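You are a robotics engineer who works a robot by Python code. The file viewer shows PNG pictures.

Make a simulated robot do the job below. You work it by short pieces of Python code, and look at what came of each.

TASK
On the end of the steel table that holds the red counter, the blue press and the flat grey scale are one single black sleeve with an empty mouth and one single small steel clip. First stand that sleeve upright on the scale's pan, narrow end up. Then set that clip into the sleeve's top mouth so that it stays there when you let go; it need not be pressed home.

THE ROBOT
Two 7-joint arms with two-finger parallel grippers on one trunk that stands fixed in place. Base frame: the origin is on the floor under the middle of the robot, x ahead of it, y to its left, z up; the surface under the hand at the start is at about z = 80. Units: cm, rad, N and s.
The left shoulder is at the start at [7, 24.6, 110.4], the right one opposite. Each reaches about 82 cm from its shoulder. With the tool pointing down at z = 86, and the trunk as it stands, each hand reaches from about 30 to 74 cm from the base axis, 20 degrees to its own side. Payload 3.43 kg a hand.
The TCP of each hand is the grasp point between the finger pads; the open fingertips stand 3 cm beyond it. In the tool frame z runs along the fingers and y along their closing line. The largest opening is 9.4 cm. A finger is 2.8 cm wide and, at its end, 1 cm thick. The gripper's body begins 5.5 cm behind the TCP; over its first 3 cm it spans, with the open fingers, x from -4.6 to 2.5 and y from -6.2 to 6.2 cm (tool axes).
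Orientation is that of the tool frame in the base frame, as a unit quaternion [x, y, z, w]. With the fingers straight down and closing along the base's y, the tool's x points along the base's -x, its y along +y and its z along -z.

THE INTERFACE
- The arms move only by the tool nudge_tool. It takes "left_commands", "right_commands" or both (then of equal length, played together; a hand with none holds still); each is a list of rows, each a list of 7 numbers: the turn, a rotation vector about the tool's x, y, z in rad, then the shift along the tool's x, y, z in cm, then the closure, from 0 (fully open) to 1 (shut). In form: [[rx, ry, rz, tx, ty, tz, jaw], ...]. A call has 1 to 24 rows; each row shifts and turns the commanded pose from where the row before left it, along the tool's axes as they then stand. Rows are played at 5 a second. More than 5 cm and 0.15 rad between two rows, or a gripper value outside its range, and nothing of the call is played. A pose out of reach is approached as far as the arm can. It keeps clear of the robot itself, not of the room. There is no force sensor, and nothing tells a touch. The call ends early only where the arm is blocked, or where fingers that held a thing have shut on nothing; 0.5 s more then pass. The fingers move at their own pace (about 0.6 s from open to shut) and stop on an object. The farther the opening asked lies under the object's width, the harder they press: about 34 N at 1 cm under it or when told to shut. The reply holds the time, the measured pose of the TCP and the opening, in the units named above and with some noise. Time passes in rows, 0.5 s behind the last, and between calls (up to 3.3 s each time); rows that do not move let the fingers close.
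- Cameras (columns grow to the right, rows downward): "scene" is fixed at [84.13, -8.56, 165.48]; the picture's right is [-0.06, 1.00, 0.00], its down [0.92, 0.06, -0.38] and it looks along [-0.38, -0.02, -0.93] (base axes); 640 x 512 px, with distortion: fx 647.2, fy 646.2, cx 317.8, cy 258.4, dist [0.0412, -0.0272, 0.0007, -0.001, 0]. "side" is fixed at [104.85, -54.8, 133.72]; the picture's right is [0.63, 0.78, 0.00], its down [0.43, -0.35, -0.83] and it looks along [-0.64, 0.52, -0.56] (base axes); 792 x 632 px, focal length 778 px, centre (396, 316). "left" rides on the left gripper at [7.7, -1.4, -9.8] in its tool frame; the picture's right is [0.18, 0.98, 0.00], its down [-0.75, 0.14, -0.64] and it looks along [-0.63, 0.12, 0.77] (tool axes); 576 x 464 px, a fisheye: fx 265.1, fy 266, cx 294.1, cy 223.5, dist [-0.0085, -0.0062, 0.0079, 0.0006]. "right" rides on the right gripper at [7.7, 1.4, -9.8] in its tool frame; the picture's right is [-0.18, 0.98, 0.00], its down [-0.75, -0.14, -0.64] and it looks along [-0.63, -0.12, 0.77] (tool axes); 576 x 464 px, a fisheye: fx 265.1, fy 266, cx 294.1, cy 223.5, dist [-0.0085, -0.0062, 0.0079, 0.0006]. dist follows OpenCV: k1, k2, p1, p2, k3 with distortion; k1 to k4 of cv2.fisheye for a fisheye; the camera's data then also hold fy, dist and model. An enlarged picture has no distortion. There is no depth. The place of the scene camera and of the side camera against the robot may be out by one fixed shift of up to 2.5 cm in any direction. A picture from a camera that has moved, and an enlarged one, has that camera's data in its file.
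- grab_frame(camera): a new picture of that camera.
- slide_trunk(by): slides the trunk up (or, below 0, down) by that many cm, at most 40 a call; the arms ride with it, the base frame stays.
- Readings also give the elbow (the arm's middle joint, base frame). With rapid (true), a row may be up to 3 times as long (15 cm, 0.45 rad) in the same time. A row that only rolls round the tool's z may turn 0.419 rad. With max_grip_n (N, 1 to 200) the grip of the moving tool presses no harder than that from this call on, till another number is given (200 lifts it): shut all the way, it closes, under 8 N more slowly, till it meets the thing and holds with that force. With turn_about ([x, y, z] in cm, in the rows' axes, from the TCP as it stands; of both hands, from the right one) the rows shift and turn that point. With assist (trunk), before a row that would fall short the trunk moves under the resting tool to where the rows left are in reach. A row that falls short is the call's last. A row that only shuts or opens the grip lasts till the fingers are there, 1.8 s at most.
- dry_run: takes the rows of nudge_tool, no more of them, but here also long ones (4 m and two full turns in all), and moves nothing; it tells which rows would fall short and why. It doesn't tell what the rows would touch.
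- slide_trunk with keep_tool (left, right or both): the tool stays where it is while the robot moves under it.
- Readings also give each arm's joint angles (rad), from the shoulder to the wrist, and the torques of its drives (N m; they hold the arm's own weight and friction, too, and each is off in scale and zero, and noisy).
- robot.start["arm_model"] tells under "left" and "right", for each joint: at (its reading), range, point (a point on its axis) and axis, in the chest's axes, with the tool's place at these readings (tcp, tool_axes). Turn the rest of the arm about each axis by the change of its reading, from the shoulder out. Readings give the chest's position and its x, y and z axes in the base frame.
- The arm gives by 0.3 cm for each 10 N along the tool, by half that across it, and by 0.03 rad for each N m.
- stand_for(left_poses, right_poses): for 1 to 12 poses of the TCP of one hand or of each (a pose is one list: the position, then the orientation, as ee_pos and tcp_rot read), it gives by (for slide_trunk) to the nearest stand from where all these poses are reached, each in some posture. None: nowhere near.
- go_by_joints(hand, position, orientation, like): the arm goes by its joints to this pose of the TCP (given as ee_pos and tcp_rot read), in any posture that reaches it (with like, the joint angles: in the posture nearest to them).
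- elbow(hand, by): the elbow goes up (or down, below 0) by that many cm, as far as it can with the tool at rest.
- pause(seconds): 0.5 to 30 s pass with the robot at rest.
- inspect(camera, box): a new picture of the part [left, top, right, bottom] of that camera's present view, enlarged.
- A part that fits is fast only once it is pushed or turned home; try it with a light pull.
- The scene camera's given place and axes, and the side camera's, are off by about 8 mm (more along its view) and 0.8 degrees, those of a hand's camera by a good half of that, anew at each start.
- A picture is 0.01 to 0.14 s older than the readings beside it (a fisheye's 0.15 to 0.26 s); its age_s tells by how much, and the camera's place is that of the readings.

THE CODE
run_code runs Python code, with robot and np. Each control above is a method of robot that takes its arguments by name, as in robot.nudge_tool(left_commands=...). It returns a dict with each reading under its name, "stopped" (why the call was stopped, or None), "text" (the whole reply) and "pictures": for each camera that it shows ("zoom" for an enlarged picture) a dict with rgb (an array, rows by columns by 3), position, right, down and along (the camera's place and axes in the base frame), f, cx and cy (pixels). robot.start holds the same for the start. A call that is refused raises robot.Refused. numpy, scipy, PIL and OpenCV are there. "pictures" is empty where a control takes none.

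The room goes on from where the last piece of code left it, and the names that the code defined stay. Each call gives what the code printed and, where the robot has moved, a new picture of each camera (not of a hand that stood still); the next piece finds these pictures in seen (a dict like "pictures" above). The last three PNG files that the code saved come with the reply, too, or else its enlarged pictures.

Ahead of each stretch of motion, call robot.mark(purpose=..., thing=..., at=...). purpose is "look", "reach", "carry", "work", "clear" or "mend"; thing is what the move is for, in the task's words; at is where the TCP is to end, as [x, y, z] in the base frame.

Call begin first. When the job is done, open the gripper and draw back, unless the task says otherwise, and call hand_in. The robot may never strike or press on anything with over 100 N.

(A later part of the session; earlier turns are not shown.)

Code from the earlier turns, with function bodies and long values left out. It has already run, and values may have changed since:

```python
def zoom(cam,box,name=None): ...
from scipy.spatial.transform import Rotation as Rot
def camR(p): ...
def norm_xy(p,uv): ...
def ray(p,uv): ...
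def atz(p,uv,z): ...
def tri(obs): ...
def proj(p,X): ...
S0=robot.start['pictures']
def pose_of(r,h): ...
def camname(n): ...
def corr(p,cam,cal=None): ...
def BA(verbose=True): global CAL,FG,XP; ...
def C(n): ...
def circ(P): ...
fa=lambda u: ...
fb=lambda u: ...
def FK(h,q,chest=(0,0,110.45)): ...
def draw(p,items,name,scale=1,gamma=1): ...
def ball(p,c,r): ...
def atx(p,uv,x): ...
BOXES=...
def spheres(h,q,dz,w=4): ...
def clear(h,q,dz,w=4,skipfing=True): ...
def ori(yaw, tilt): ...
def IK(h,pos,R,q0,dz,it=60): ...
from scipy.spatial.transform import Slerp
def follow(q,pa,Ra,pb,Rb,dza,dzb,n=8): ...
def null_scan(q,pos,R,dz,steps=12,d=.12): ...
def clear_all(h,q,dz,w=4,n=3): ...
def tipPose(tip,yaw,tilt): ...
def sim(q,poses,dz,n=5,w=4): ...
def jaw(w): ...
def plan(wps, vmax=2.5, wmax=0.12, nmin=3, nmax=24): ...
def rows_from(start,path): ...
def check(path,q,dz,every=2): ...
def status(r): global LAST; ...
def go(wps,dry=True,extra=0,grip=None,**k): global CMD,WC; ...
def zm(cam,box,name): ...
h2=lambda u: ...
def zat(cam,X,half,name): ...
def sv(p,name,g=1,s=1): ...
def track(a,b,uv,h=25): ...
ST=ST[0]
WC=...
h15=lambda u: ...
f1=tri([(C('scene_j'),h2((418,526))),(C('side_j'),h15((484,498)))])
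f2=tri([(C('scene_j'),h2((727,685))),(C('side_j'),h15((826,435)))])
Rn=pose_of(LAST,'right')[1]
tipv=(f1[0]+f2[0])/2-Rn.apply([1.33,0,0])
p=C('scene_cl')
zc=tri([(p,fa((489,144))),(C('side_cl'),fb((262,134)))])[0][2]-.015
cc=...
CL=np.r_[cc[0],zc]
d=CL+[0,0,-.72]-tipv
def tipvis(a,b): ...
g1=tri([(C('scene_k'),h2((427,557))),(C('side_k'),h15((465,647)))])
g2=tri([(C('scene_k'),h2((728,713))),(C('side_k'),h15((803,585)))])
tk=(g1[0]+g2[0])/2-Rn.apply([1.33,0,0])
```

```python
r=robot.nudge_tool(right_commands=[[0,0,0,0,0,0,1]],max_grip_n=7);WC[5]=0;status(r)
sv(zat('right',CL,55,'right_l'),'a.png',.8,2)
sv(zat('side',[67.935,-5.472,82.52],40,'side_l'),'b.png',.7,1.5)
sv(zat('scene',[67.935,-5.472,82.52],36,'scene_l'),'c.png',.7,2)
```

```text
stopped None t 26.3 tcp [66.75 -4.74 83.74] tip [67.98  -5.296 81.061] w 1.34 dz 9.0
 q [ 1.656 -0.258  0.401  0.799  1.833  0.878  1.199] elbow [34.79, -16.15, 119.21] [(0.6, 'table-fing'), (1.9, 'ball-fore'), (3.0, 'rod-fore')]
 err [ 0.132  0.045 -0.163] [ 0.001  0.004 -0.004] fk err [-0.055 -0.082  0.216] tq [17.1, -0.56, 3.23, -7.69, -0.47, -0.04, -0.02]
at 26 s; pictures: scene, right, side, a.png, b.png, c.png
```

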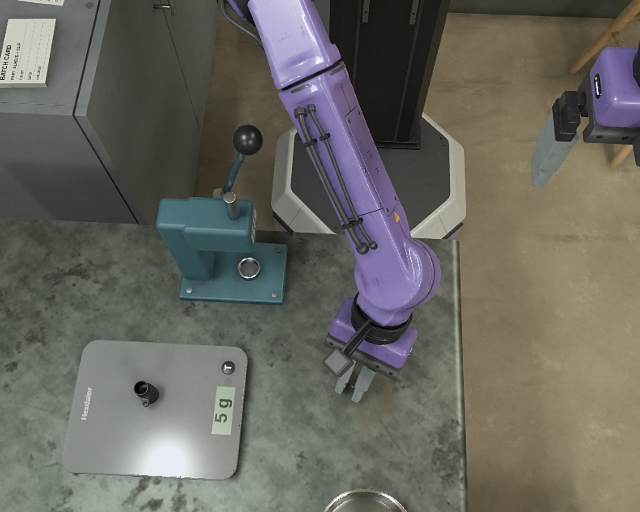

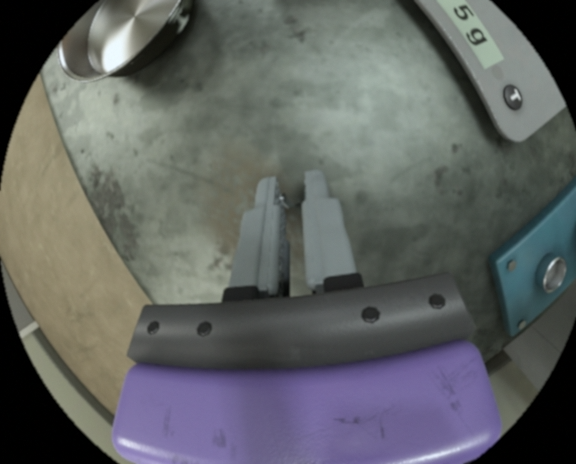

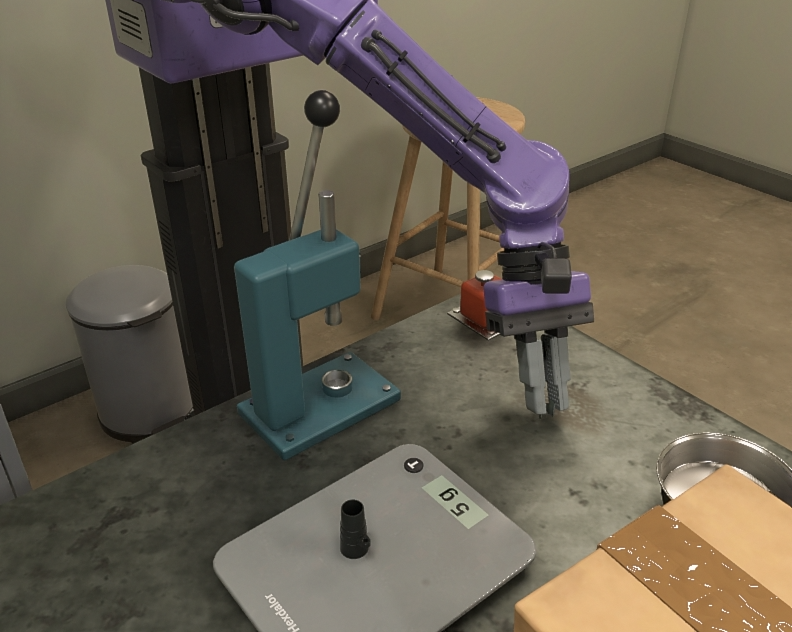

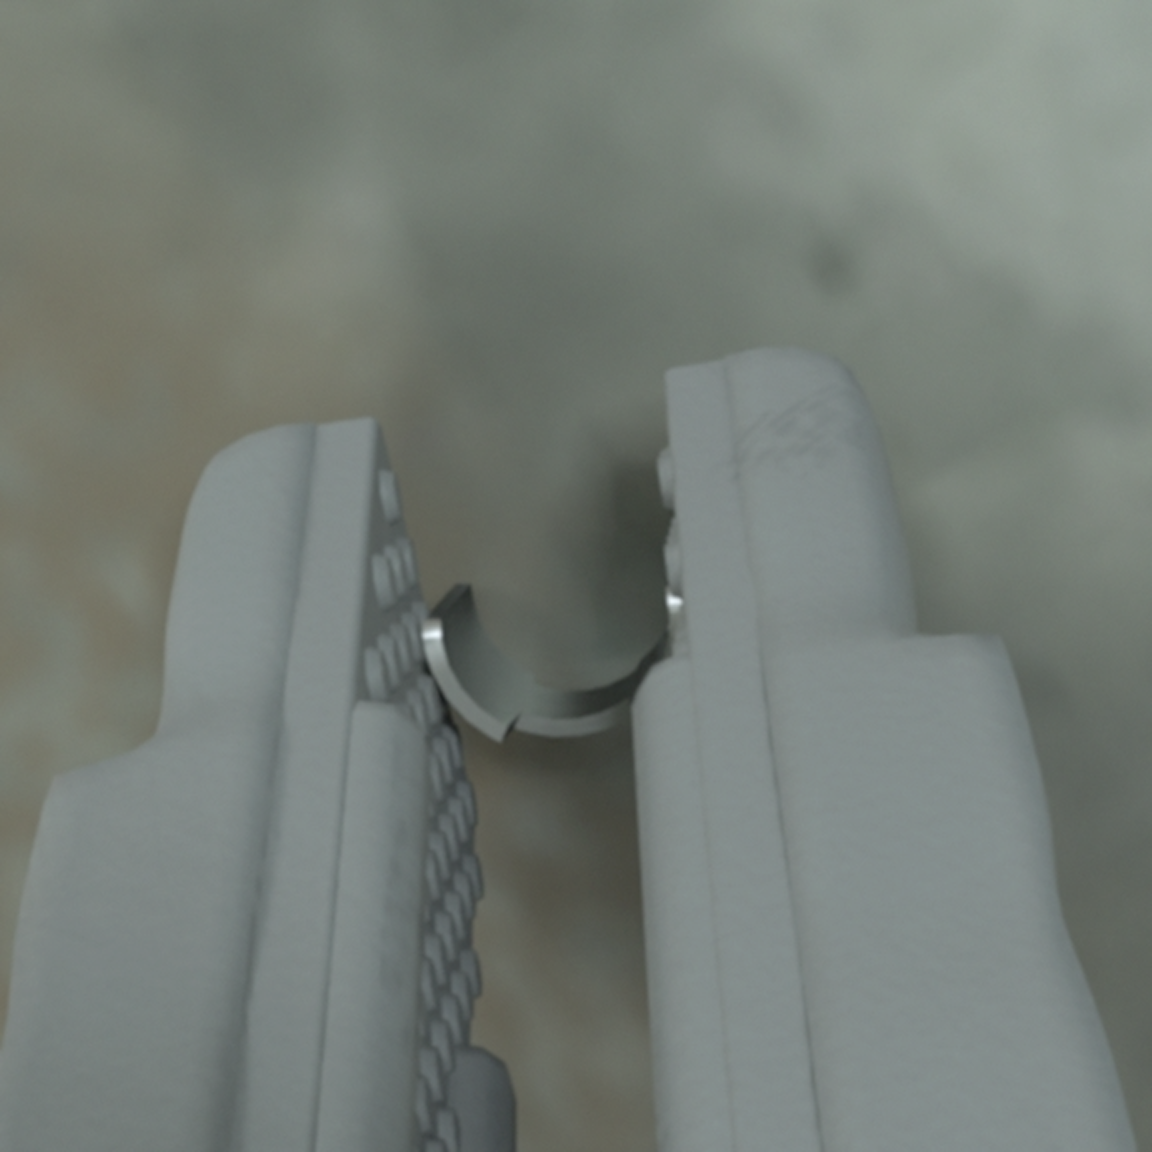

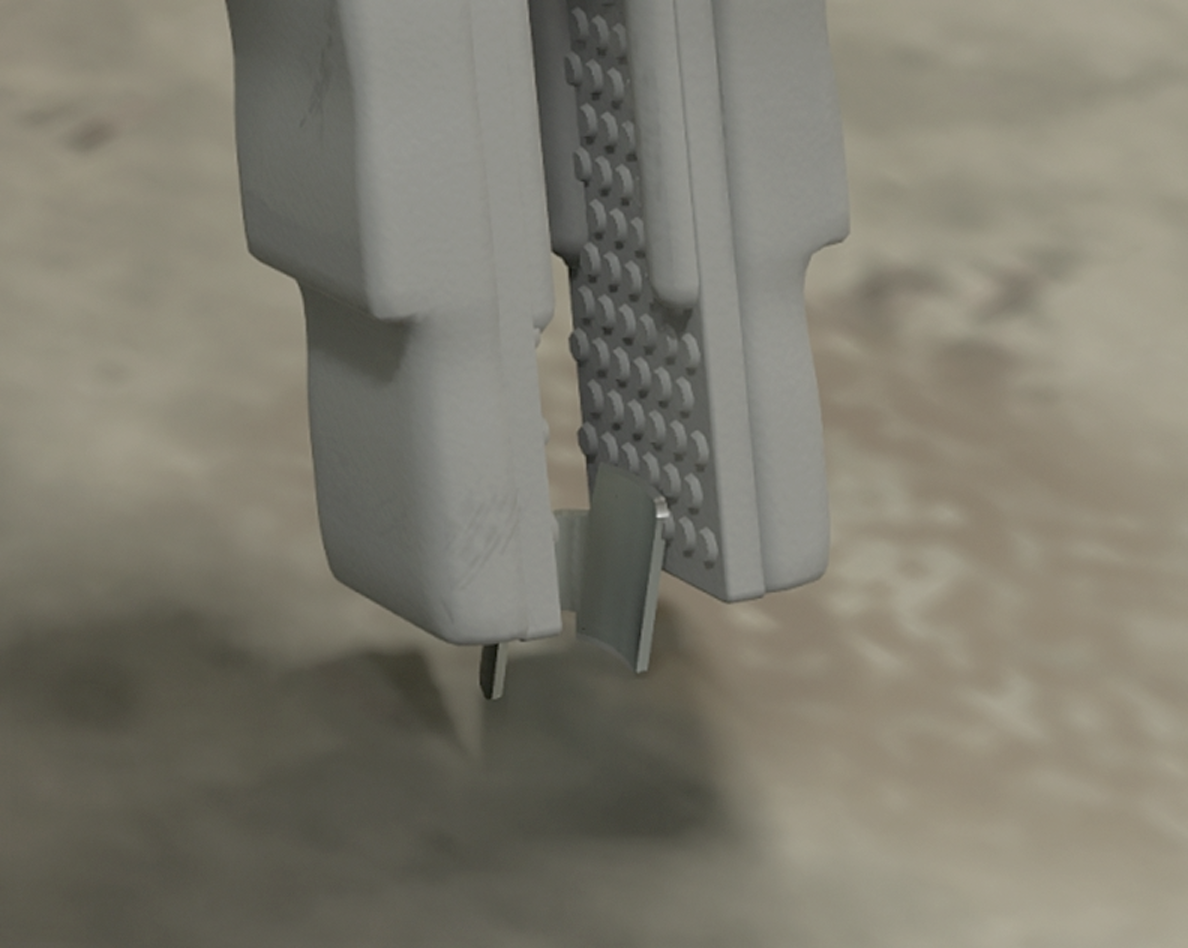

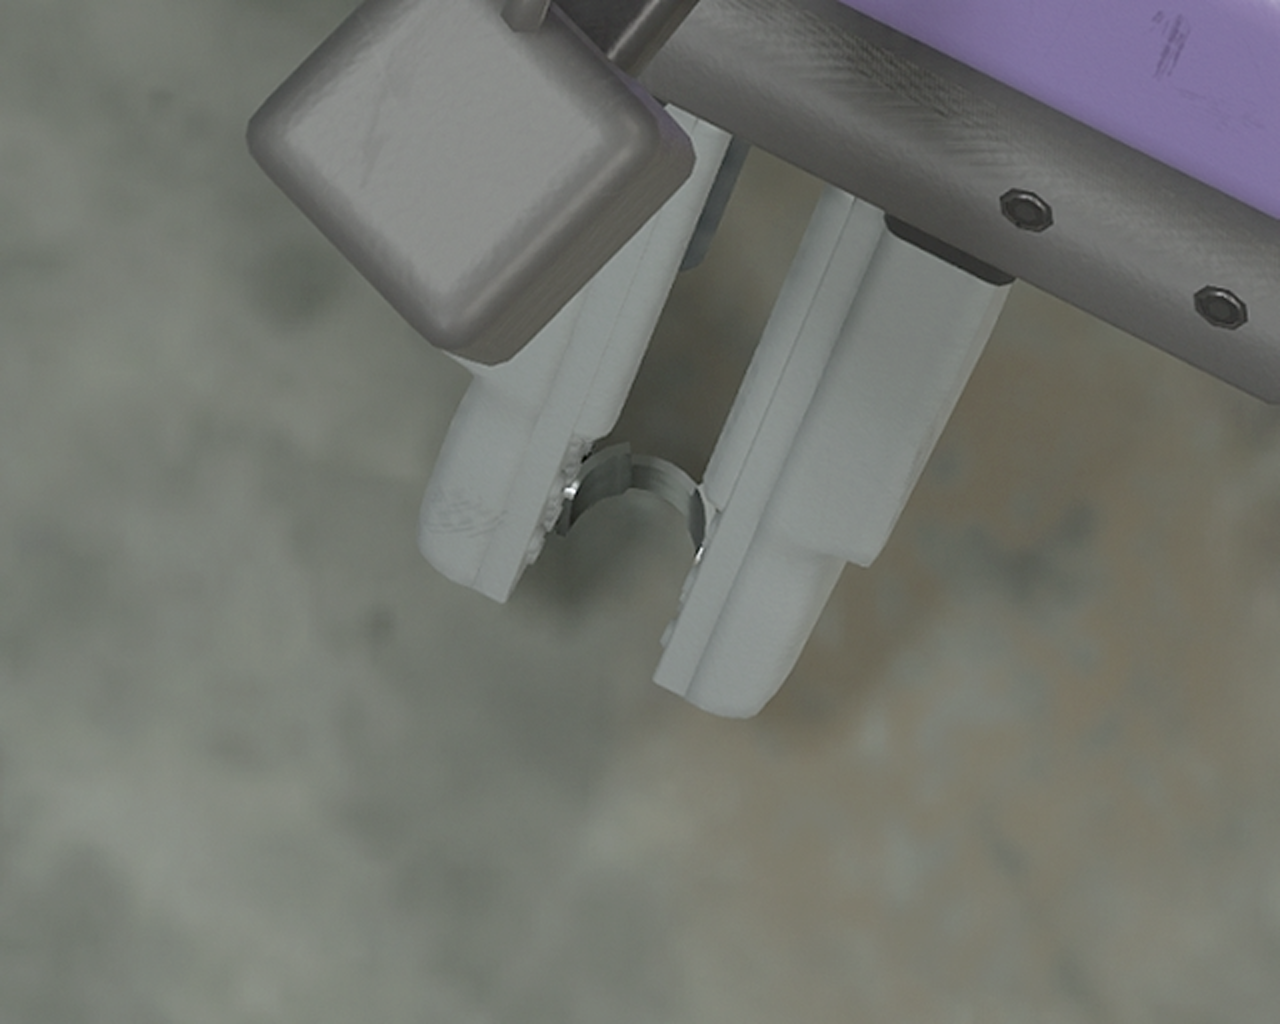

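```python
wps=[[67.6,-5.2,91.5,156,-27,0],[67.8,-10,96,155,-27,0],[68.8,-21,96.5,151,-27,0],[69.9,-29.8,93.5,148,-27,0],[70.05,-31.05,88.5,148,-27,0]]
path=plan([WC]+wps,vmax=2.4)
qq=np.array(LAST['right_joint angles']);cl=[]
for p_,R_,w_ in path:
    qq,e,P=IK('right',p_,R_,qq,9.0);c=[x for x in clear_all('right',qq,9.0,1.4) if 'fing' not in x[1]][0];cl.append(c[0]);print(p_.round(1),qq.round(2),c,e>1e-3)
```

```text
[66.6 -4.8 84.7] [ 1.69 -0.26  0.4   0.84  1.83  0.88  1.21] (2.2, 'ball-fore') False
[66.5 -4.7 86.3] [ 1.74 -0.25  0.42  0.88  1.84  0.88  1.21] (2.8, 'ball-fore') False
[66.4 -4.7 88.6] [ 1.81 -0.24  0.43  0.94  1.85  0.9   1.2 ] (3.8, 'ball-fore') False
[66.4 -4.7 90.7] [ 1.87 -0.22  0.45  0.98  1.86  0.92  1.19] (4.9, 'ball-fore') False
[66.4 -4.6 92.7] [ 1.92 -0.21  0.46  1.02  1.87  0.94  1.17] (5.8, 'ball-fore') False
[66.4 -4.7 94.4] [ 1.96 -0.2   0.48  1.04  1.88  0.96  1.15] (6.8, 'ball-fore') False
[66.4 -5.7 96.3] [ 2.01 -0.17  0.49  1.08  1.88  0.97  1.13] (7.3, 'ball-fore') False
[66.5 -7.6 97.9] [ 2.06 -0.13  0.49  1.14  1.89  0.96  1.12] (7.4, 'ball-fore') False
[66.6 -9.5 98.7] [ 2.09 -0.08  0.48  1.18  1.89  0.95  1.11] (7.1, 'ball-fore') False
[ 66.7 -11.4  98.9] [ 2.11 -0.05  0.47  1.21  1.88  0.94  1.1 ] (6.4, 'ball-fore') False
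[ 66.9 -13.5  99. ] [ 2.12 -0.01  0.45  1.23  1.88  0.92  1.1 ] (5.9, 'ball-fore') False
[ 67.1 -15.7  99.1] [2.13 0.03 0.43 1.25 1.88 0.91 1.09] (5.4, 'ball-fore') False
[ 67.3 -17.9  99.1] [2.13 0.07 0.42 1.26 1.87 0.89 1.08] (5.2, 'ball-fore') False
[ 67.6 -20.   99.2] [2.14 0.11 0.4  1.27 1.87 0.88 1.06] (5.2, 'ball-fore') False
[ 67.8 -22.2  99. ] [2.13 0.14 0.39 1.27 1.87 0.87 1.04] (5.4, 'ball-fore') False
[ 68.1 -24.6  98.5] [2.12 0.18 0.37 1.25 1.87 0.86 1.02] (5.8, 'ball-fore') False
[ 68.4 -26.8  97.7] [2.1  0.21 0.35 1.24 1.87 0.84 1.01] (6.2, 'ball-fore') False
[ 68.7 -28.5  96.8] [2.08 0.24 0.34 1.22 1.87 0.82 0.99] (6.6, 'ball-fore') False
[ 68.8 -29.4  95.6] [2.05 0.25 0.34 1.2  1.87 0.8  0.99] (6.6, 'ball-fore') False
[ 68.9 -30.1  93.6] [2.   0.25 0.33 1.17 1.86 0.77 1.01] (6.2, 'ball-fore') False
[ 68.9 -30.3  92. ] [1.96 0.25 0.33 1.15 1.86 0.74 1.02] (5.8, 'ball-fore') False
[ 68.9 -30.3  91.2] [1.94 0.25 0.33 1.14 1.85 0.73 1.03] (5.5, 'ball-fore') False
at 26 s; pictures: none, as the robot has not moved
```

```python
robot.mark(purpose='carry',thing='small steel clip',at=[float(v) for v in tipPose([70.05,-31.05,87.05],148,-27)[0]])
r=go(wps,vmax=2.4)
def look(n):
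    sv(zm('right',[240,147,350,257],'right_'+n),'a.png',.7,2)
    sv(zat('side',ST+[0,0,.8],42,'side_'+n),'b.png',.6,1.5)
    sv(zat('scene',ST+[0,0,.8],36,'scene_'+n),'c.png',.6,2)
look('m')
```

```text
stopped stopped in row 9 (right hand): the held thing left the tool; the commanded pose is now the measured one t 28.5 tcp [66.66 -8.68 98.23] tip [67.9   -9.237 95.556] w 0.04 dz 8.89
 q [ 2.073 -0.101  0.483  1.157  1.887  0.951  1.11 ] elbow [33.06, -20.32, 130.78] [(7.0, 'ball-fore'), (8.1, 'rod-fore'), (9.5, 'head-body')]
 err [-2.235 21.648  7.057] [ 0.003 -0.001  0.13 ] fk err [ 0.035  0.066 -0.067] tq [17.43, 1.85, 3.85, -7.69, -0.47, -0.07, 0.0]
at 29 s; pictures: scene, right, side, a.png, b.png, c.png
```

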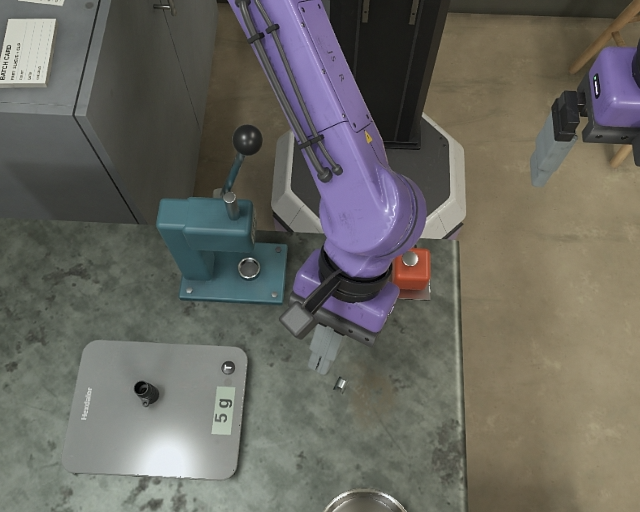

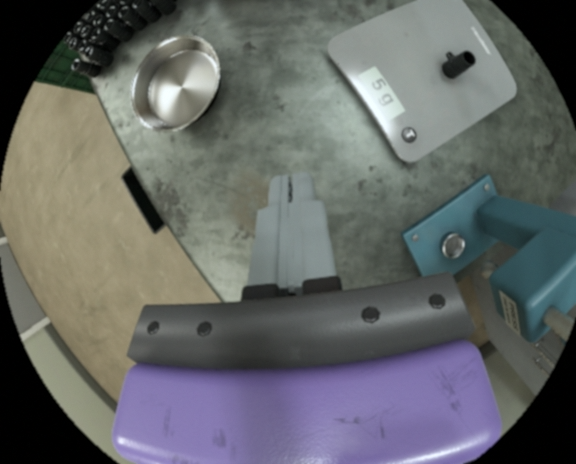

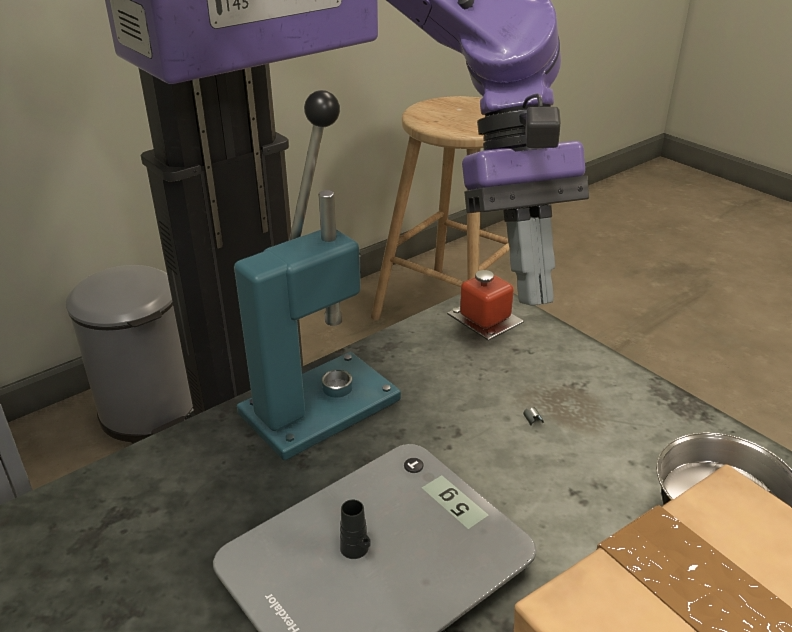

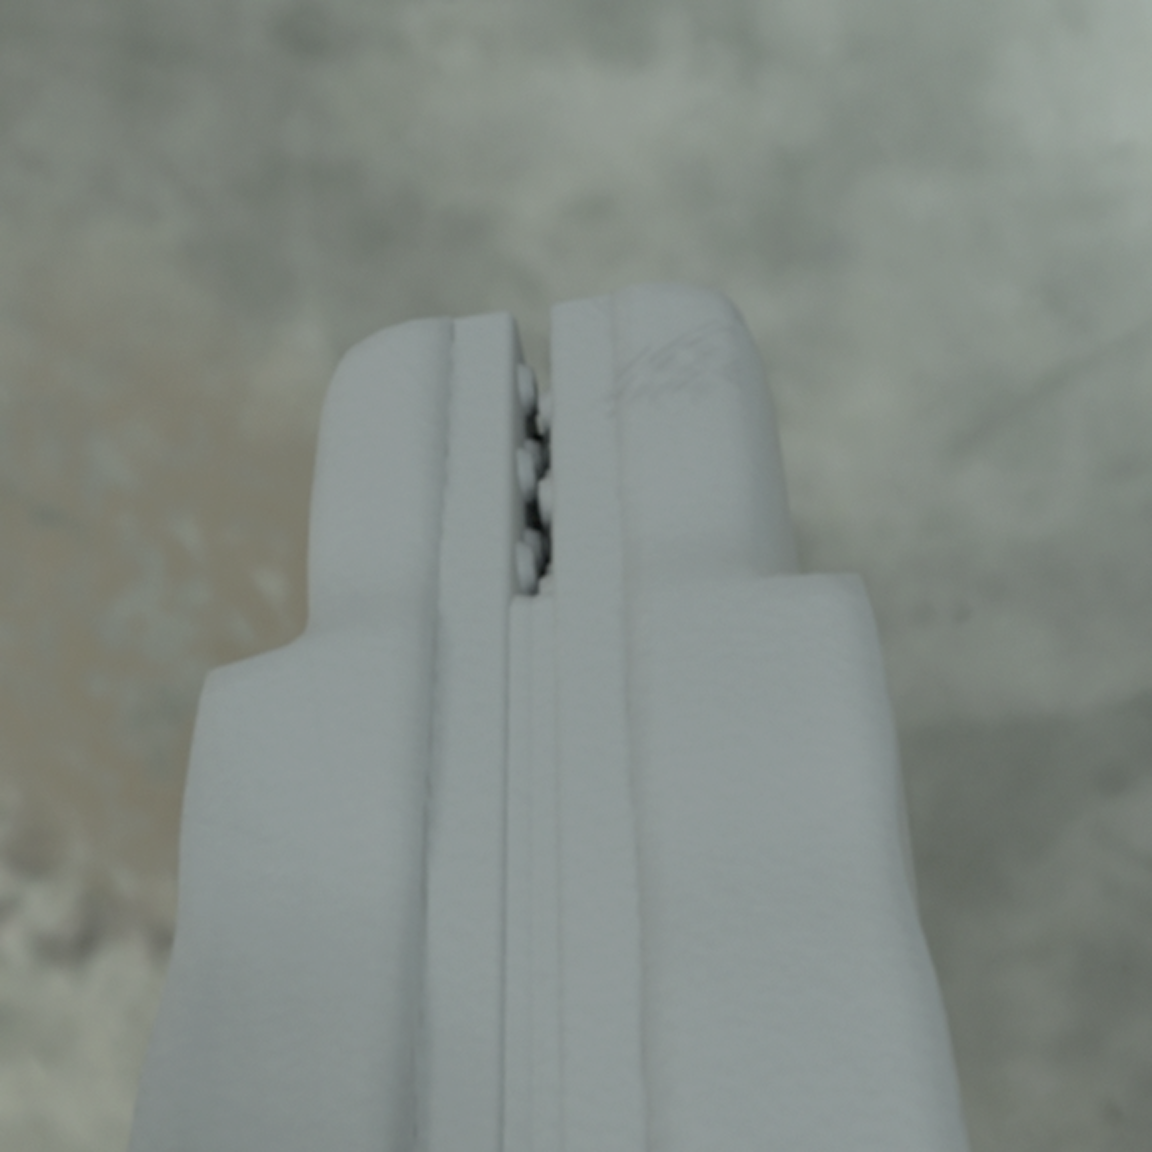

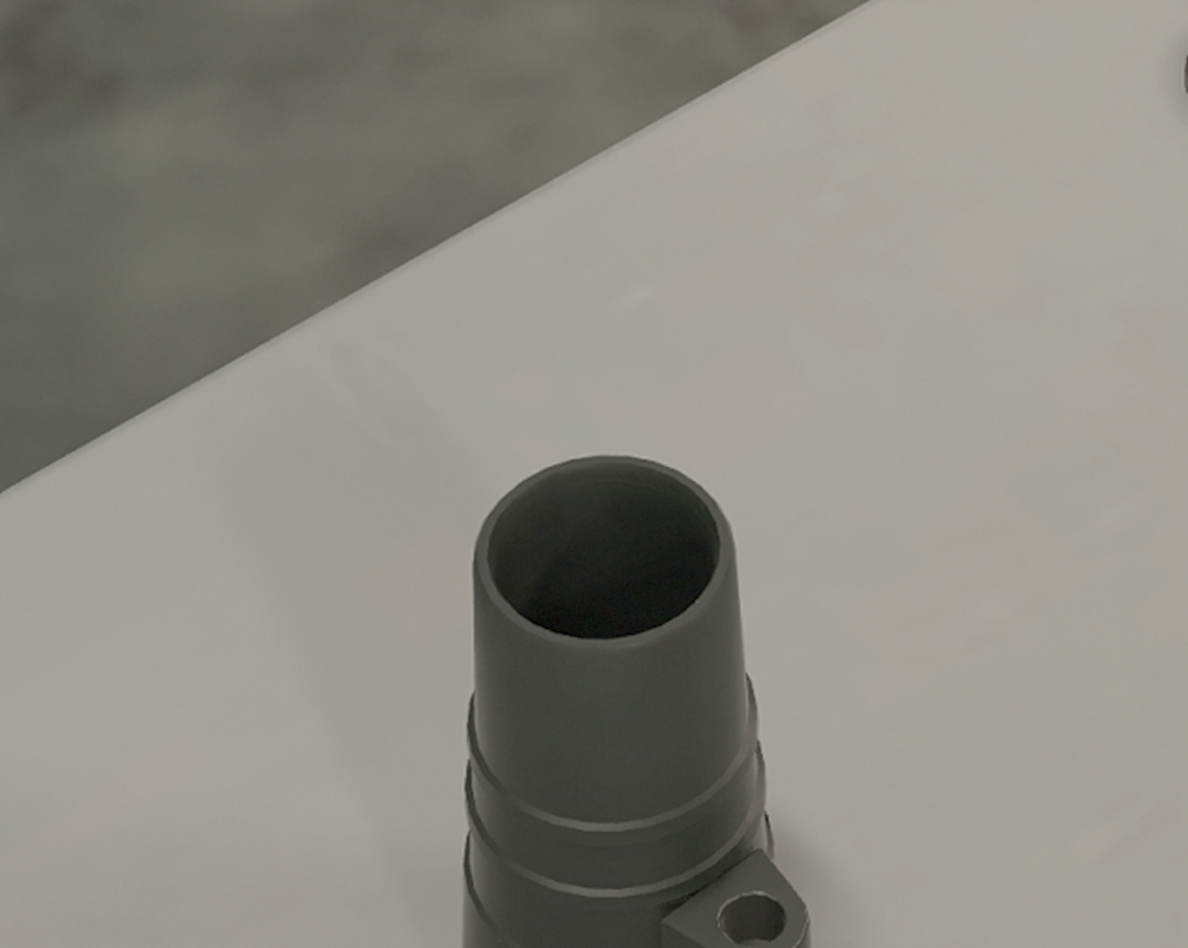

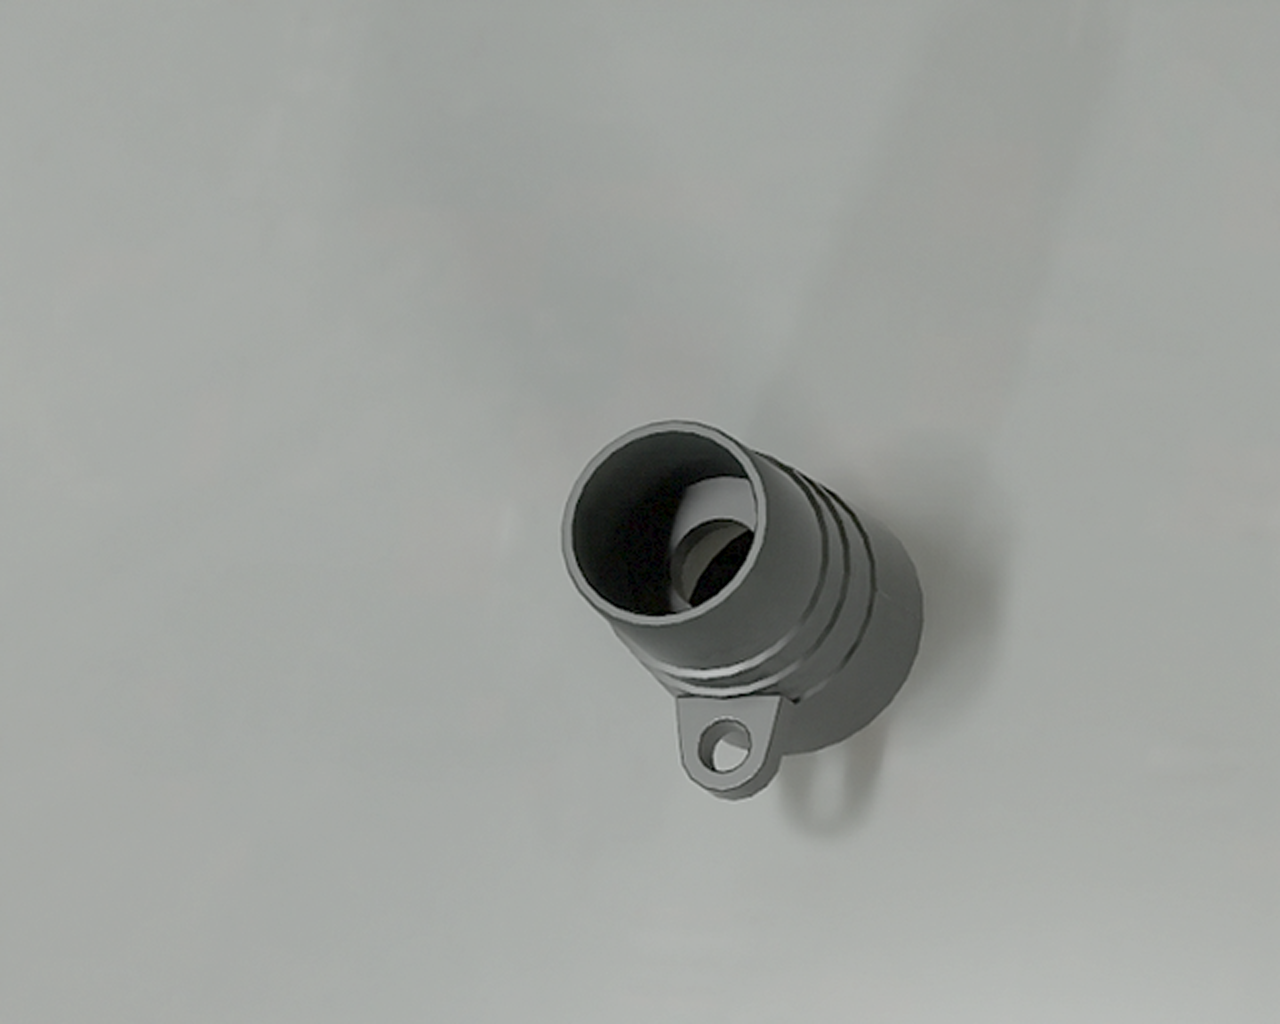

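```python
CMD=pose_of(LAST,'right')
def wc_from(p,R,w):
    x=R.apply([1,0,0]);y=R.apply([0,1,0]);yaw=(np.degrees(np.arctan2(y[1],y[0]))-90)%360
    return [*(p+R.apply([0,0,3])),yaw,-np.degrees(np.arcsin(x[2])),w]
WC=wc_from(*CMD,0);print(WC)
X=atz(corr(seen['scene'],'scene'),(341,384),80.6);print(X)
sv(zat('side',X,24,'side_n'),'b.png',.7,1.5)
sv(zat('scene',X,18,'scene_n'),'c.png',.7,2)
sv(zat('left',X,20,'left_n'),'a.png',.7,1)
```

```text
[np.float64(67.90043427764279), np.float64(-9.236978183080458), np.float64(95.55584628220045), np.float64(155.45921450464243), np.float64(-26.951526421530463), 0]
[67.143 -6.601 80.6  ]
at 29 s; pictures: b.png, c.png, a.png
```

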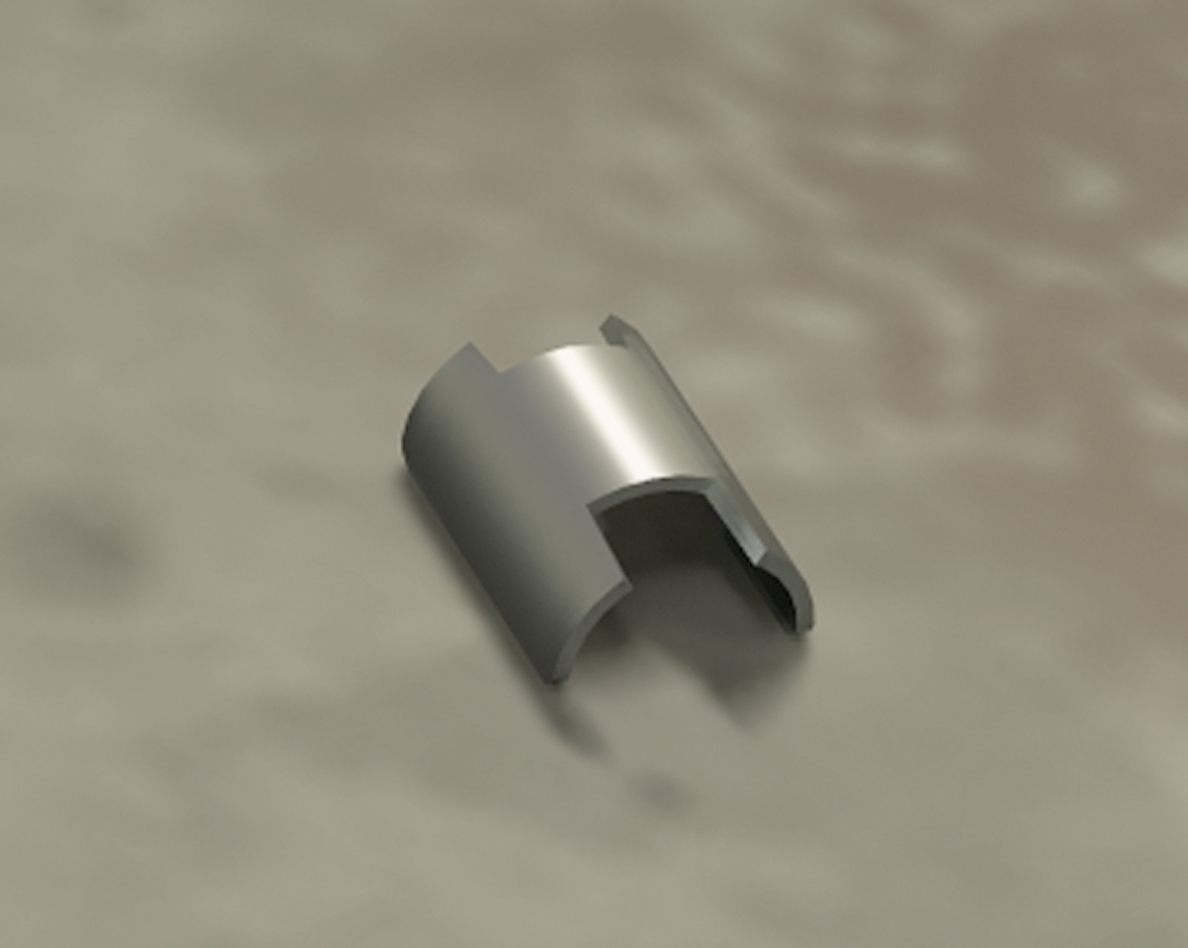

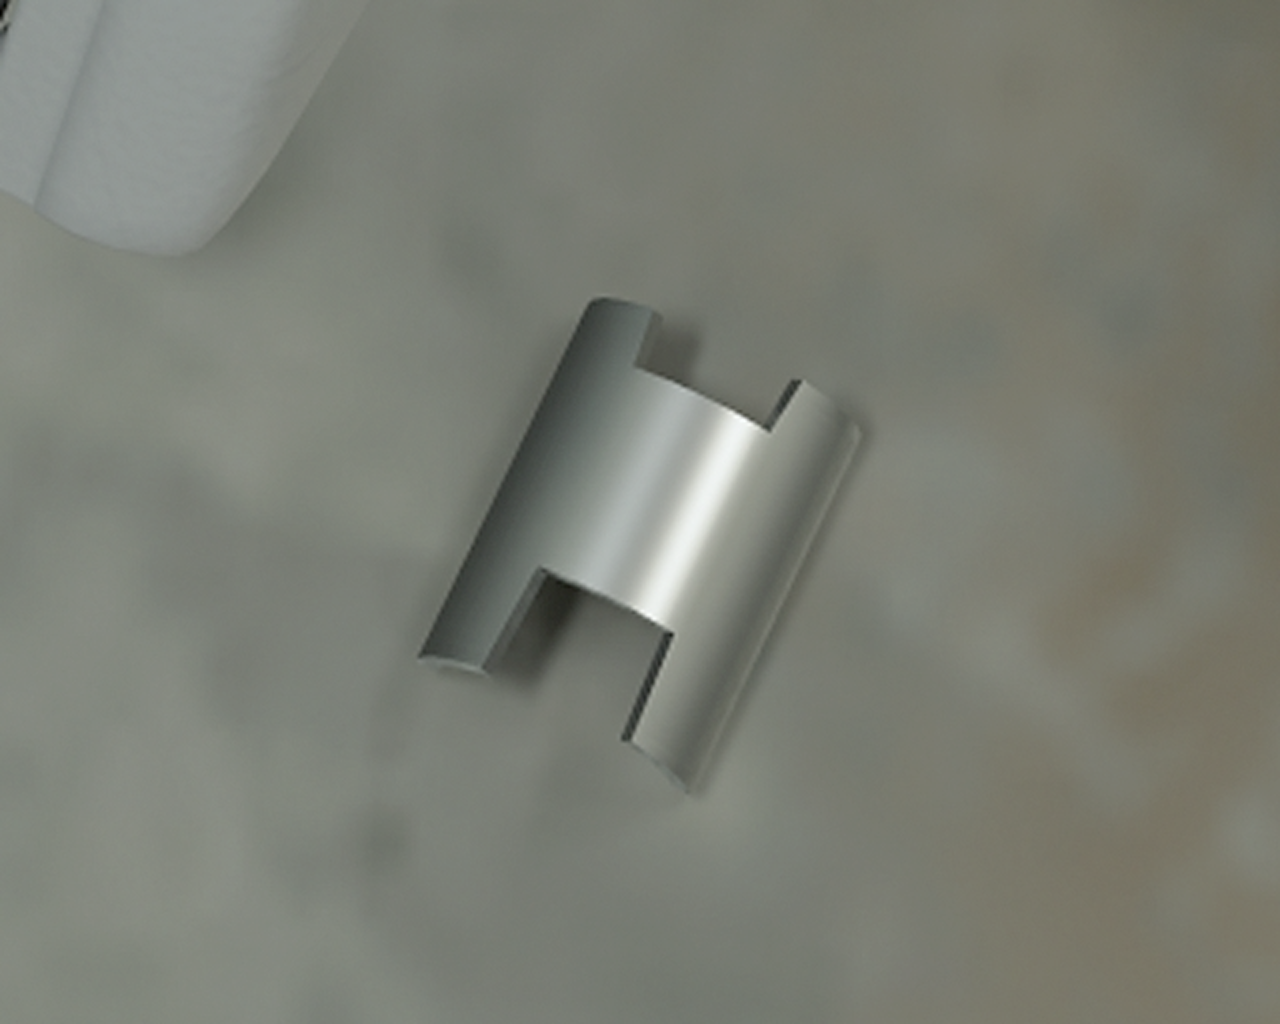

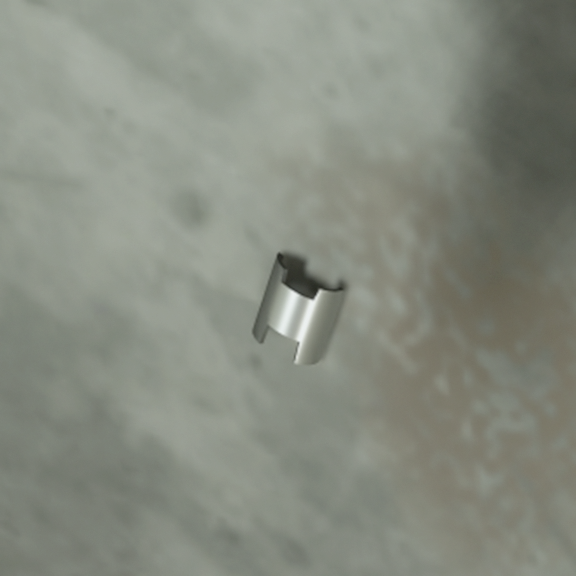

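```python
a,b=C('scene_n'),C('side_n')
K={}
for n,u,v in [('farL',(484,666),(626,578)),('farR',(632,737),(766,552)),('nearL',(661,314),(470,342)),('nearR',(803,379),(612,314)),('notchL',(541,567),(588,505)),('notchR',(674,632),(713,479))]:
    K[n]=tri([(a,h2(u)),(b,h15(v))])[0];print(n,tri([(a,h2(u)),(b,h15(v))]))
ax=(K['nearL']+K['nearR']-K['farL']-K['farR'])/2;CC=(K['nearL']+K['nearR']+K['farL']+K['farR'])/4
print('len',np.linalg.norm(ax),'az',np.degrees(np.arctan2(ax[1],ax[0])),'centre',CC)
sc=corr(S0['scene'],'scene');sd=corr(S0['side'],'side')
print('counter',tri([(sc,(396,275)),(sd,(488,301))]),tri([(sc,(430,276)),(sd,(513,288))]),'edge',atz(sc,(462,380),80.2))
def simh(h,q,path,dz,every=3,skip=()):
    q=np.array(q)
    for i,(p,R,w) in enumerate(path):
        q,e,P=IK(h,p,R,q,dz)
        if i%every==0 or i==len(path)-1 or e>1e-3: print(i,p.round(1),'X' if e>1e-3 else '',q.round(2),P[3].round(0),[c for c in clear_all(h,q,dz,max(w,1.5),4) if c[1]!='table-fing'][:2])
    print();return q
ql=np.array(LAST['left_joint angles']);pl,Rl=pose_of(LAST,'left');WL=[*(pl-[0,0,3]),0,0,9.4]
BOXES['counter']=([48.6,-.9,80],[54,4.3,85.6]);BOXES['cbutton']=([50,.5,80],[52.4,2.8,86.8]);BOXES['table']=([45,-120,70],[120,9,80.2])
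q1=simh('left',ql,plan([WL,[67.9,-7,88,-23,28,3],[67.9,-7,80.95,-23,28,3]]),8.9)
q2=simh('left',q1,plan([[67.9,-7,80.95,-23,28,3],[65,-2.5,80.95,-48,28,3],[61.5,0,80.95,-65,28,3]]),8.9,1)
q3=simh('left',q2,plan([[61.5,0,80.95,-65,28,3],[61,1,83,-20,10,3],[61,1,80.4,25,0,3]]),8.9)
```

```text
farL (array([67.956, -7.309, 80.842]), [0.0, 0.0])
farR (array([68.249, -6.596, 80.822]), [0.0, 0.0])
nearL (array([66.216, -6.559, 80.816]), [0.02, 0.02])
nearR (array([66.517, -5.862, 80.84 ]), [0.0, 0.0])
notchL (array([67.474, -7.064, 80.86 ]), [0.0, 0.0])
notchR (array([67.743, -6.427, 80.864]), [0.01, 0.01])
len 1.8875638913025667 az 156.86075985314739 centre [67.235 -6.582 80.83 ]
counter (array([53.048,  0.204, 84.516]), [0.22, 0.22]) (array([52.763,  4.738, 84.293]), [0.11, 0.11]) edge [65.627  9.394 80.2  ]
0 [ 56.   13.1 119.8]  [ 2.58  0.07  0.44  1.28  0.18 -1.63  0.88] [ 25.  26. 142.] [(25.2, 'ball-fing'), (26.3, 'rod-fing')]
3 [ 58.9   7.6 116. ]  [ 2.49 -0.02  0.49  1.25  0.05 -1.38  0.77] [ 27.  23. 141.] [(21.0, 'ball-fing'), (22.0, 'rod-fing')]
6 [ 61.7   2.3 111.2]  [ 2.38 -0.12  0.5   1.2  -0.07 -1.13  0.68] [ 29.  20. 138.] [(17.3, 'ball-body'), (18.1, 'ball-fing')]
9 [ 63.9  -1.7 105.9]  [ 2.24 -0.21  0.49  1.12 -0.17 -0.92  0.6 ] [ 31.  17. 135.] [(13.5, 'ball-body'), (14.5, 'ball-cam')]
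12 [ 65.6  -4.6 100.3]  [ 2.09 -0.29  0.45  1.02 -0.26 -0.76  0.55] [ 32.  15. 131.] [(12.3, 'ball-body'), (12.7, 'head-body')]
15 [66.4 -6.2 94.4]  [ 1.92 -0.34  0.39  0.9  -0.32 -0.65  0.52] [ 33.  14. 126.] [(9.7, 'head-body'), (11.2, 'cbutton-cam')]
18 [66.6 -6.4 88.2]  [ 1.74 -0.38  0.33  0.77 -0.36 -0.6   0.5 ] [ 34.  13. 121.] [(5.6, 'cbutton-cam'), (5.9, 'counter-cam')]
21 [66.6 -6.4 83.6]  [ 1.56 -0.4   0.29  0.6  -0.38 -0.6   0.48] [ 33.  13. 116.] [(1.6, 'counter-cam'), (2.3, 'cbutton-cam')]

0 [66.5 -6.  83.6]  [ 1.59 -0.37  0.31  0.65 -0.39 -0.57  0.43] [ 34.  13. 117.] [(1.3, 'counter-cam'), (1.7, 'cbutton-cam')]
1 [66.2 -5.1 83.6]  [ 1.62 -0.32  0.36  0.73 -0.4  -0.53  0.32] [ 34.  14. 118.] [(0.9, 'cbutton-cam'), (1.0, 'counter-cam')]
2 [65.6 -3.9 83.6]  [ 1.66 -0.25  0.43  0.83 -0.42 -0.48  0.16] [ 35.  16. 119.] [(0.7, 'cbutton-cam'), (1.0, 'counter-cam')]
3 [65.  -2.7 83.6]  [ 1.67 -0.16  0.5   0.91 -0.45 -0.46  0.  ] [ 35.  18. 120.] [(1.0, 'cbutton-cam'), (1.0, 'counter-cam')]
4 [64.2 -1.6 83.6]  [ 1.68 -0.08  0.57  0.97 -0.48 -0.47 -0.14] [ 36.  21. 120.] [(1.6, 'counter-cam'), (2.3, 'cbutton-cam')]
5 [63.3 -0.6 83.6]  [ 1.68 -0.01  0.64  1.03 -0.5  -0.48 -0.28] [ 36.  23. 120.] [(2.9, 'counter-cam'), (3.5, 'counter-body')]
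6 [62.2  0.4 83.6]  [ 1.67  0.07  0.69  1.09 -0.52 -0.51 -0.4 ] [ 36.  25. 120.] [(2.9, 'counter-body'), (3.1, 'cbutton-body')]
7 [61.3  1.  83.6]  [ 1.67  0.11  0.72  1.12 -0.54 -0.53 -0.48] [ 36.  26. 120.] [(2.5, 'counter-body'), (2.6, 'cbutton-body')]
8 [60.9  1.3 83.6]  [ 1.67  0.14  0.74  1.14 -0.54 -0.54 -0.51] [ 36.  27. 120.] [(2.3, 'cbutton-body'), (2.3, 'counter-body')]

0 [60.9  1.3 83.8]  [ 1.69  0.12  0.71  1.15 -0.54 -0.53 -0.46] [ 36.  26. 121.] [(2.4, 'cbutton-body'), (2.5, 'counter-body')]
3 [60.5  1.3 85. ]  [ 1.83 -0.04  0.52  1.19 -0.47 -0.53 -0.08] [ 36.  22. 124.] [(3.6, 'cbutton-body'), (3.6, 'counter-fing')]
6 [60.4  1.3 85.8]  [ 1.88 -0.18  0.41  1.13 -0.33 -0.66  0.27] [ 35.  18. 125.] [(3.9, 'counter-fing'), (4.9, 'cbutton-body')]
9 [60.6  1.1 85.9]  [ 1.85 -0.27  0.34  1.01 -0.19 -0.84  0.57] [ 34.  16. 124.] [(4.6, 'counter-fing'), (5.9, 'cbutton-cam')]
12 [60.8  1.  85.3]  [ 1.76 -0.32  0.29  0.84 -0.06 -1.02  0.87] [ 34.  15. 122.] [(5.3, 'counter-fing'), (6.1, 'cbutton-cam')]
15 [61.  1. 84.]  [ 1.65 -0.34  0.24  0.66  0.05 -1.16  1.15] [ 34.  14. 119.] [(4.9, 'counter-fing'), (5.3, 'counter-body')]
17 [61.   1.  83.4]  [ 1.61 -0.34  0.23  0.61  0.07 -1.19  1.25] [ 34.  14. 118.] [(4.8, 'counter-body'), (4.8, 'counter-fing')]
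at 29 s; pictures: none, as the robot has not moved
```

```python
def azv(a): return np.array([np.cos(np.radians(a)),np.sin(np.radians(a)),0])
def plat(tip,phi):
    z=azv(phi);y=np.array([0,0,-1.]);R=Rot.from_matrix(np.array([np.cross(y,z),y,z]).T);return np.array(tip,float)-3*z,R
def lin(a,b,n,w):
    sl=Slerp([0,1],Rot.concatenate([a[1],b[1]]));return [(a[0]+(b[0]-a[0])*s,sl(s),w) for s in np.linspace(0,1,n+1)[1:]]
PHI=280;HT=np.array([66,-1,92.])
PP=plat(HT,PHI)
up=tipPose([62,1,86],25,0)
q4=simh('left',q3,lin(tipPose([61,1,80.4],25,0),up,2,2)+lin(up,PP,12,2),8.9,2)
gc=HT+[0,0,-4.7+1.88-.85]-.29*azv(PHI)+.55*azv(PHI-90)
RG=ori(PHI-90,-25);gt=gc-RG.apply([.5,0,0])
qr=simh('right',LAST['right_joint angles'],plan([WC,[*(gt+5*azv(PHI)+[0,0,2]+1.5*azv(PHI-90)),PHI-90,-25,2],[*gt,PHI-90,-25,2]]),8.9,2)
park=tipPose([68,-22,97],175,-25)
Lp=[(*tipPose([61,3,100],25,0),2),(*up,2),*lin(up,PP,4,2),(*PP,9.4),(*PP,9.4),(*PP,9.4),(*PP,9.4),(*PP,9.4)]
zz=RG.apply([0,0,1])
Rp=[(*park,2)]*7+[(*tipPose(gt-2*zz+6*azv(PHI),PHI-90,-25),2),(*tipPose(gt-2*zz,PHI-90,-25),2),(*tipPose(gt-zz,PHI-90,-25),2),(*tipPose(gt,PHI-90,-25),2)]
d=robot.dry_run(left_commands=rows_from((pl,Rl),Lp),right_commands=rows_from(CMD,Rp));print(d['text'])
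```

```text
0 [61.5  1.  86.2]  [ 1.68 -0.33  0.25  0.65  0.09 -1.23  1.26] [ 34.  14. 119.] [(5.5, 'counter-fing'), (7.1, 'cbutton-fing')]
2 [62.3  1.1 89.2]  [ 1.81 -0.25  0.32  0.82  0.11 -1.08  1.13] [ 35.  17. 123.] [(6.5, 'counter-fing'), (8.0, 'cbutton-fing')]
4 [62.9  1.2 89.8]  [ 1.85 -0.07  0.46  1.01  0.11 -0.81  0.83] [ 35.  21. 125.] [(7.3, 'counter-fing'), (8.8, 'cbutton-fing')]
6 [63.4  1.4 90.2]  [ 1.78  0.14  0.65  1.08  0.13 -0.67  0.51] [ 36.  27. 123.] [(8.2, 'counter-fing'), (9.0, 'counter-body')]
8 [64.   1.6 90.8]  [ 1.61  0.31  0.9   1.07  0.19 -0.67  0.21] [ 35.  31. 119.] [(8.7, 'counter-body'), (9.1, 'counter-fing')]
10 [64.6  1.7 91.2]  [ 1.4   0.38  1.16  0.97  0.31 -0.81 -0.03] [ 34.  33. 114.] [(8.0, 'table-body'), (8.5, 'counter-body')]
12 [65.2  1.9 91.8]  [ 1.21  0.32  1.38  0.75  0.46 -1.09 -0.16] [ 33.  31. 109.] [(6.3, 'table-body'), (8.5, 'counter-body')]
13 [65.5  2.  92. ]  [ 1.14  0.22  1.47  0.54  0.55 -1.3  -0.16] [ 33.  28. 107.] [(5.4, 'table-body'), (7.9, 'counter-cam')]

0 [66.2 -8.7 97.9]  [ 2.09 -0.08  0.49  1.2   1.88  0.91  1.08] [ 33. -21. 131.] [(6.6, 'ball-fore'), (7.6, 'rod-fore')]
2 [64.5 -8.6 96.1]  [2.1  0.02 0.52 1.35 1.83 0.74 0.95] [ 33. -24. 132.] [(4.0, 'ball-fore'), (5.1, 'rod-fore')]
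4 [63.4 -7.6 94.2]  [2.07 0.07 0.56 1.4  1.81 0.65 0.8 ] [ 34. -25. 131.] [(2.0, 'ball-fore'), (3.1, 'rod-fore')]
6 [63.1 -5.7 92.4]  [2.02 0.04 0.57 1.37 1.8  0.63 0.78] [ 34. -24. 130.] [(1.8, 'ball-fore'), (2.8, 'rod-fore')]
8 [63.6 -2.  91.1]  [ 1.94 -0.06  0.59  1.24  1.81  0.67  0.78] [ 35. -21. 128.] [(3.2, 'ball-fore'), (4.2, 'rod-fore')]
9 [63.7 -1.1 90.8]  [ 1.92 -0.08  0.6   1.21  1.82  0.68  0.77] [ 35. -21. 127.] [(3.5, 'ball-fore'), (4.6, 'rod-fore')]

every row is in reach
at 29 s; pictures: scene, side
```

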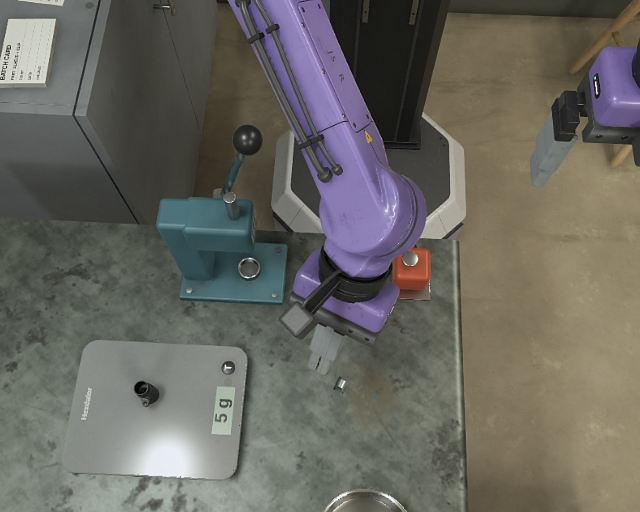

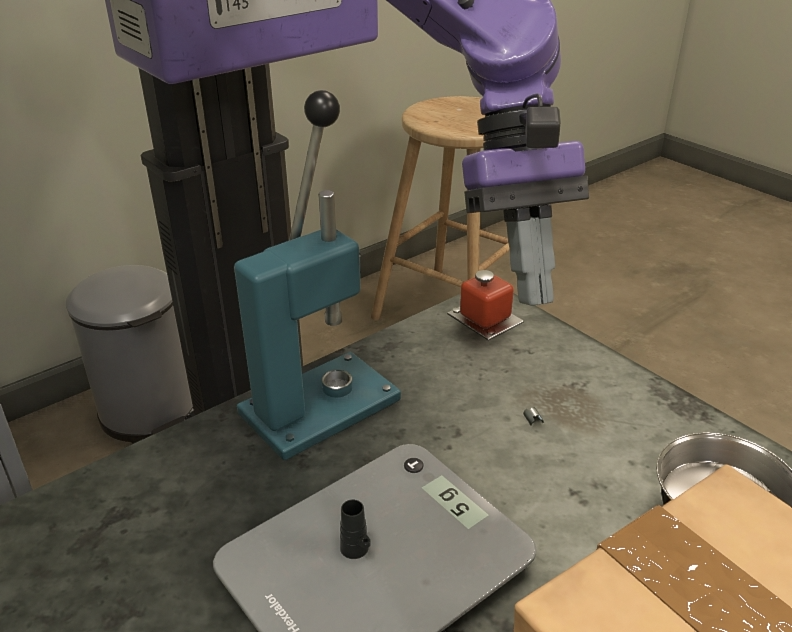

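```python
def dr(off,tilt=-25):
    Rp2=Rp+[(*tipPose(gt+off,PHI-90,tilt),2)];Lp2=Lp+[Lp[-1]]
    return robot.dry_run(left_commands=rows_from((pl,Rl),Lp2),right_commands=rows_from(CMD,Rp2))['text']
for nm,off in [('down.5',np.array([0,0,-.5])),('down1.5',np.array([0,0,-1.5])),('fwd.5',-.5*azv(PHI-90)),('fwd1',-azv(PHI-90)),('fwd2',-2*azv(PHI-90)),('fwd4',-4*azv(PHI-90)),('in1',-azv(PHI)),('in2',-2*azv(PHI)),('in8',-8*azv(PHI)-4*azv(PHI-90))]:
    print(nm,dr(off)[:400])
```

```text
down.5 every row is in reach
down1.5 every row is in reach
fwd.5 every row is in reach
fwd1 every row is in reach
fwd2 every row is in reach
fwd4 every row is in reach
in1 every row is in reach
in2 every row is in reach
in8 every row is in reach
at 29 s; pictures: scene, side
```

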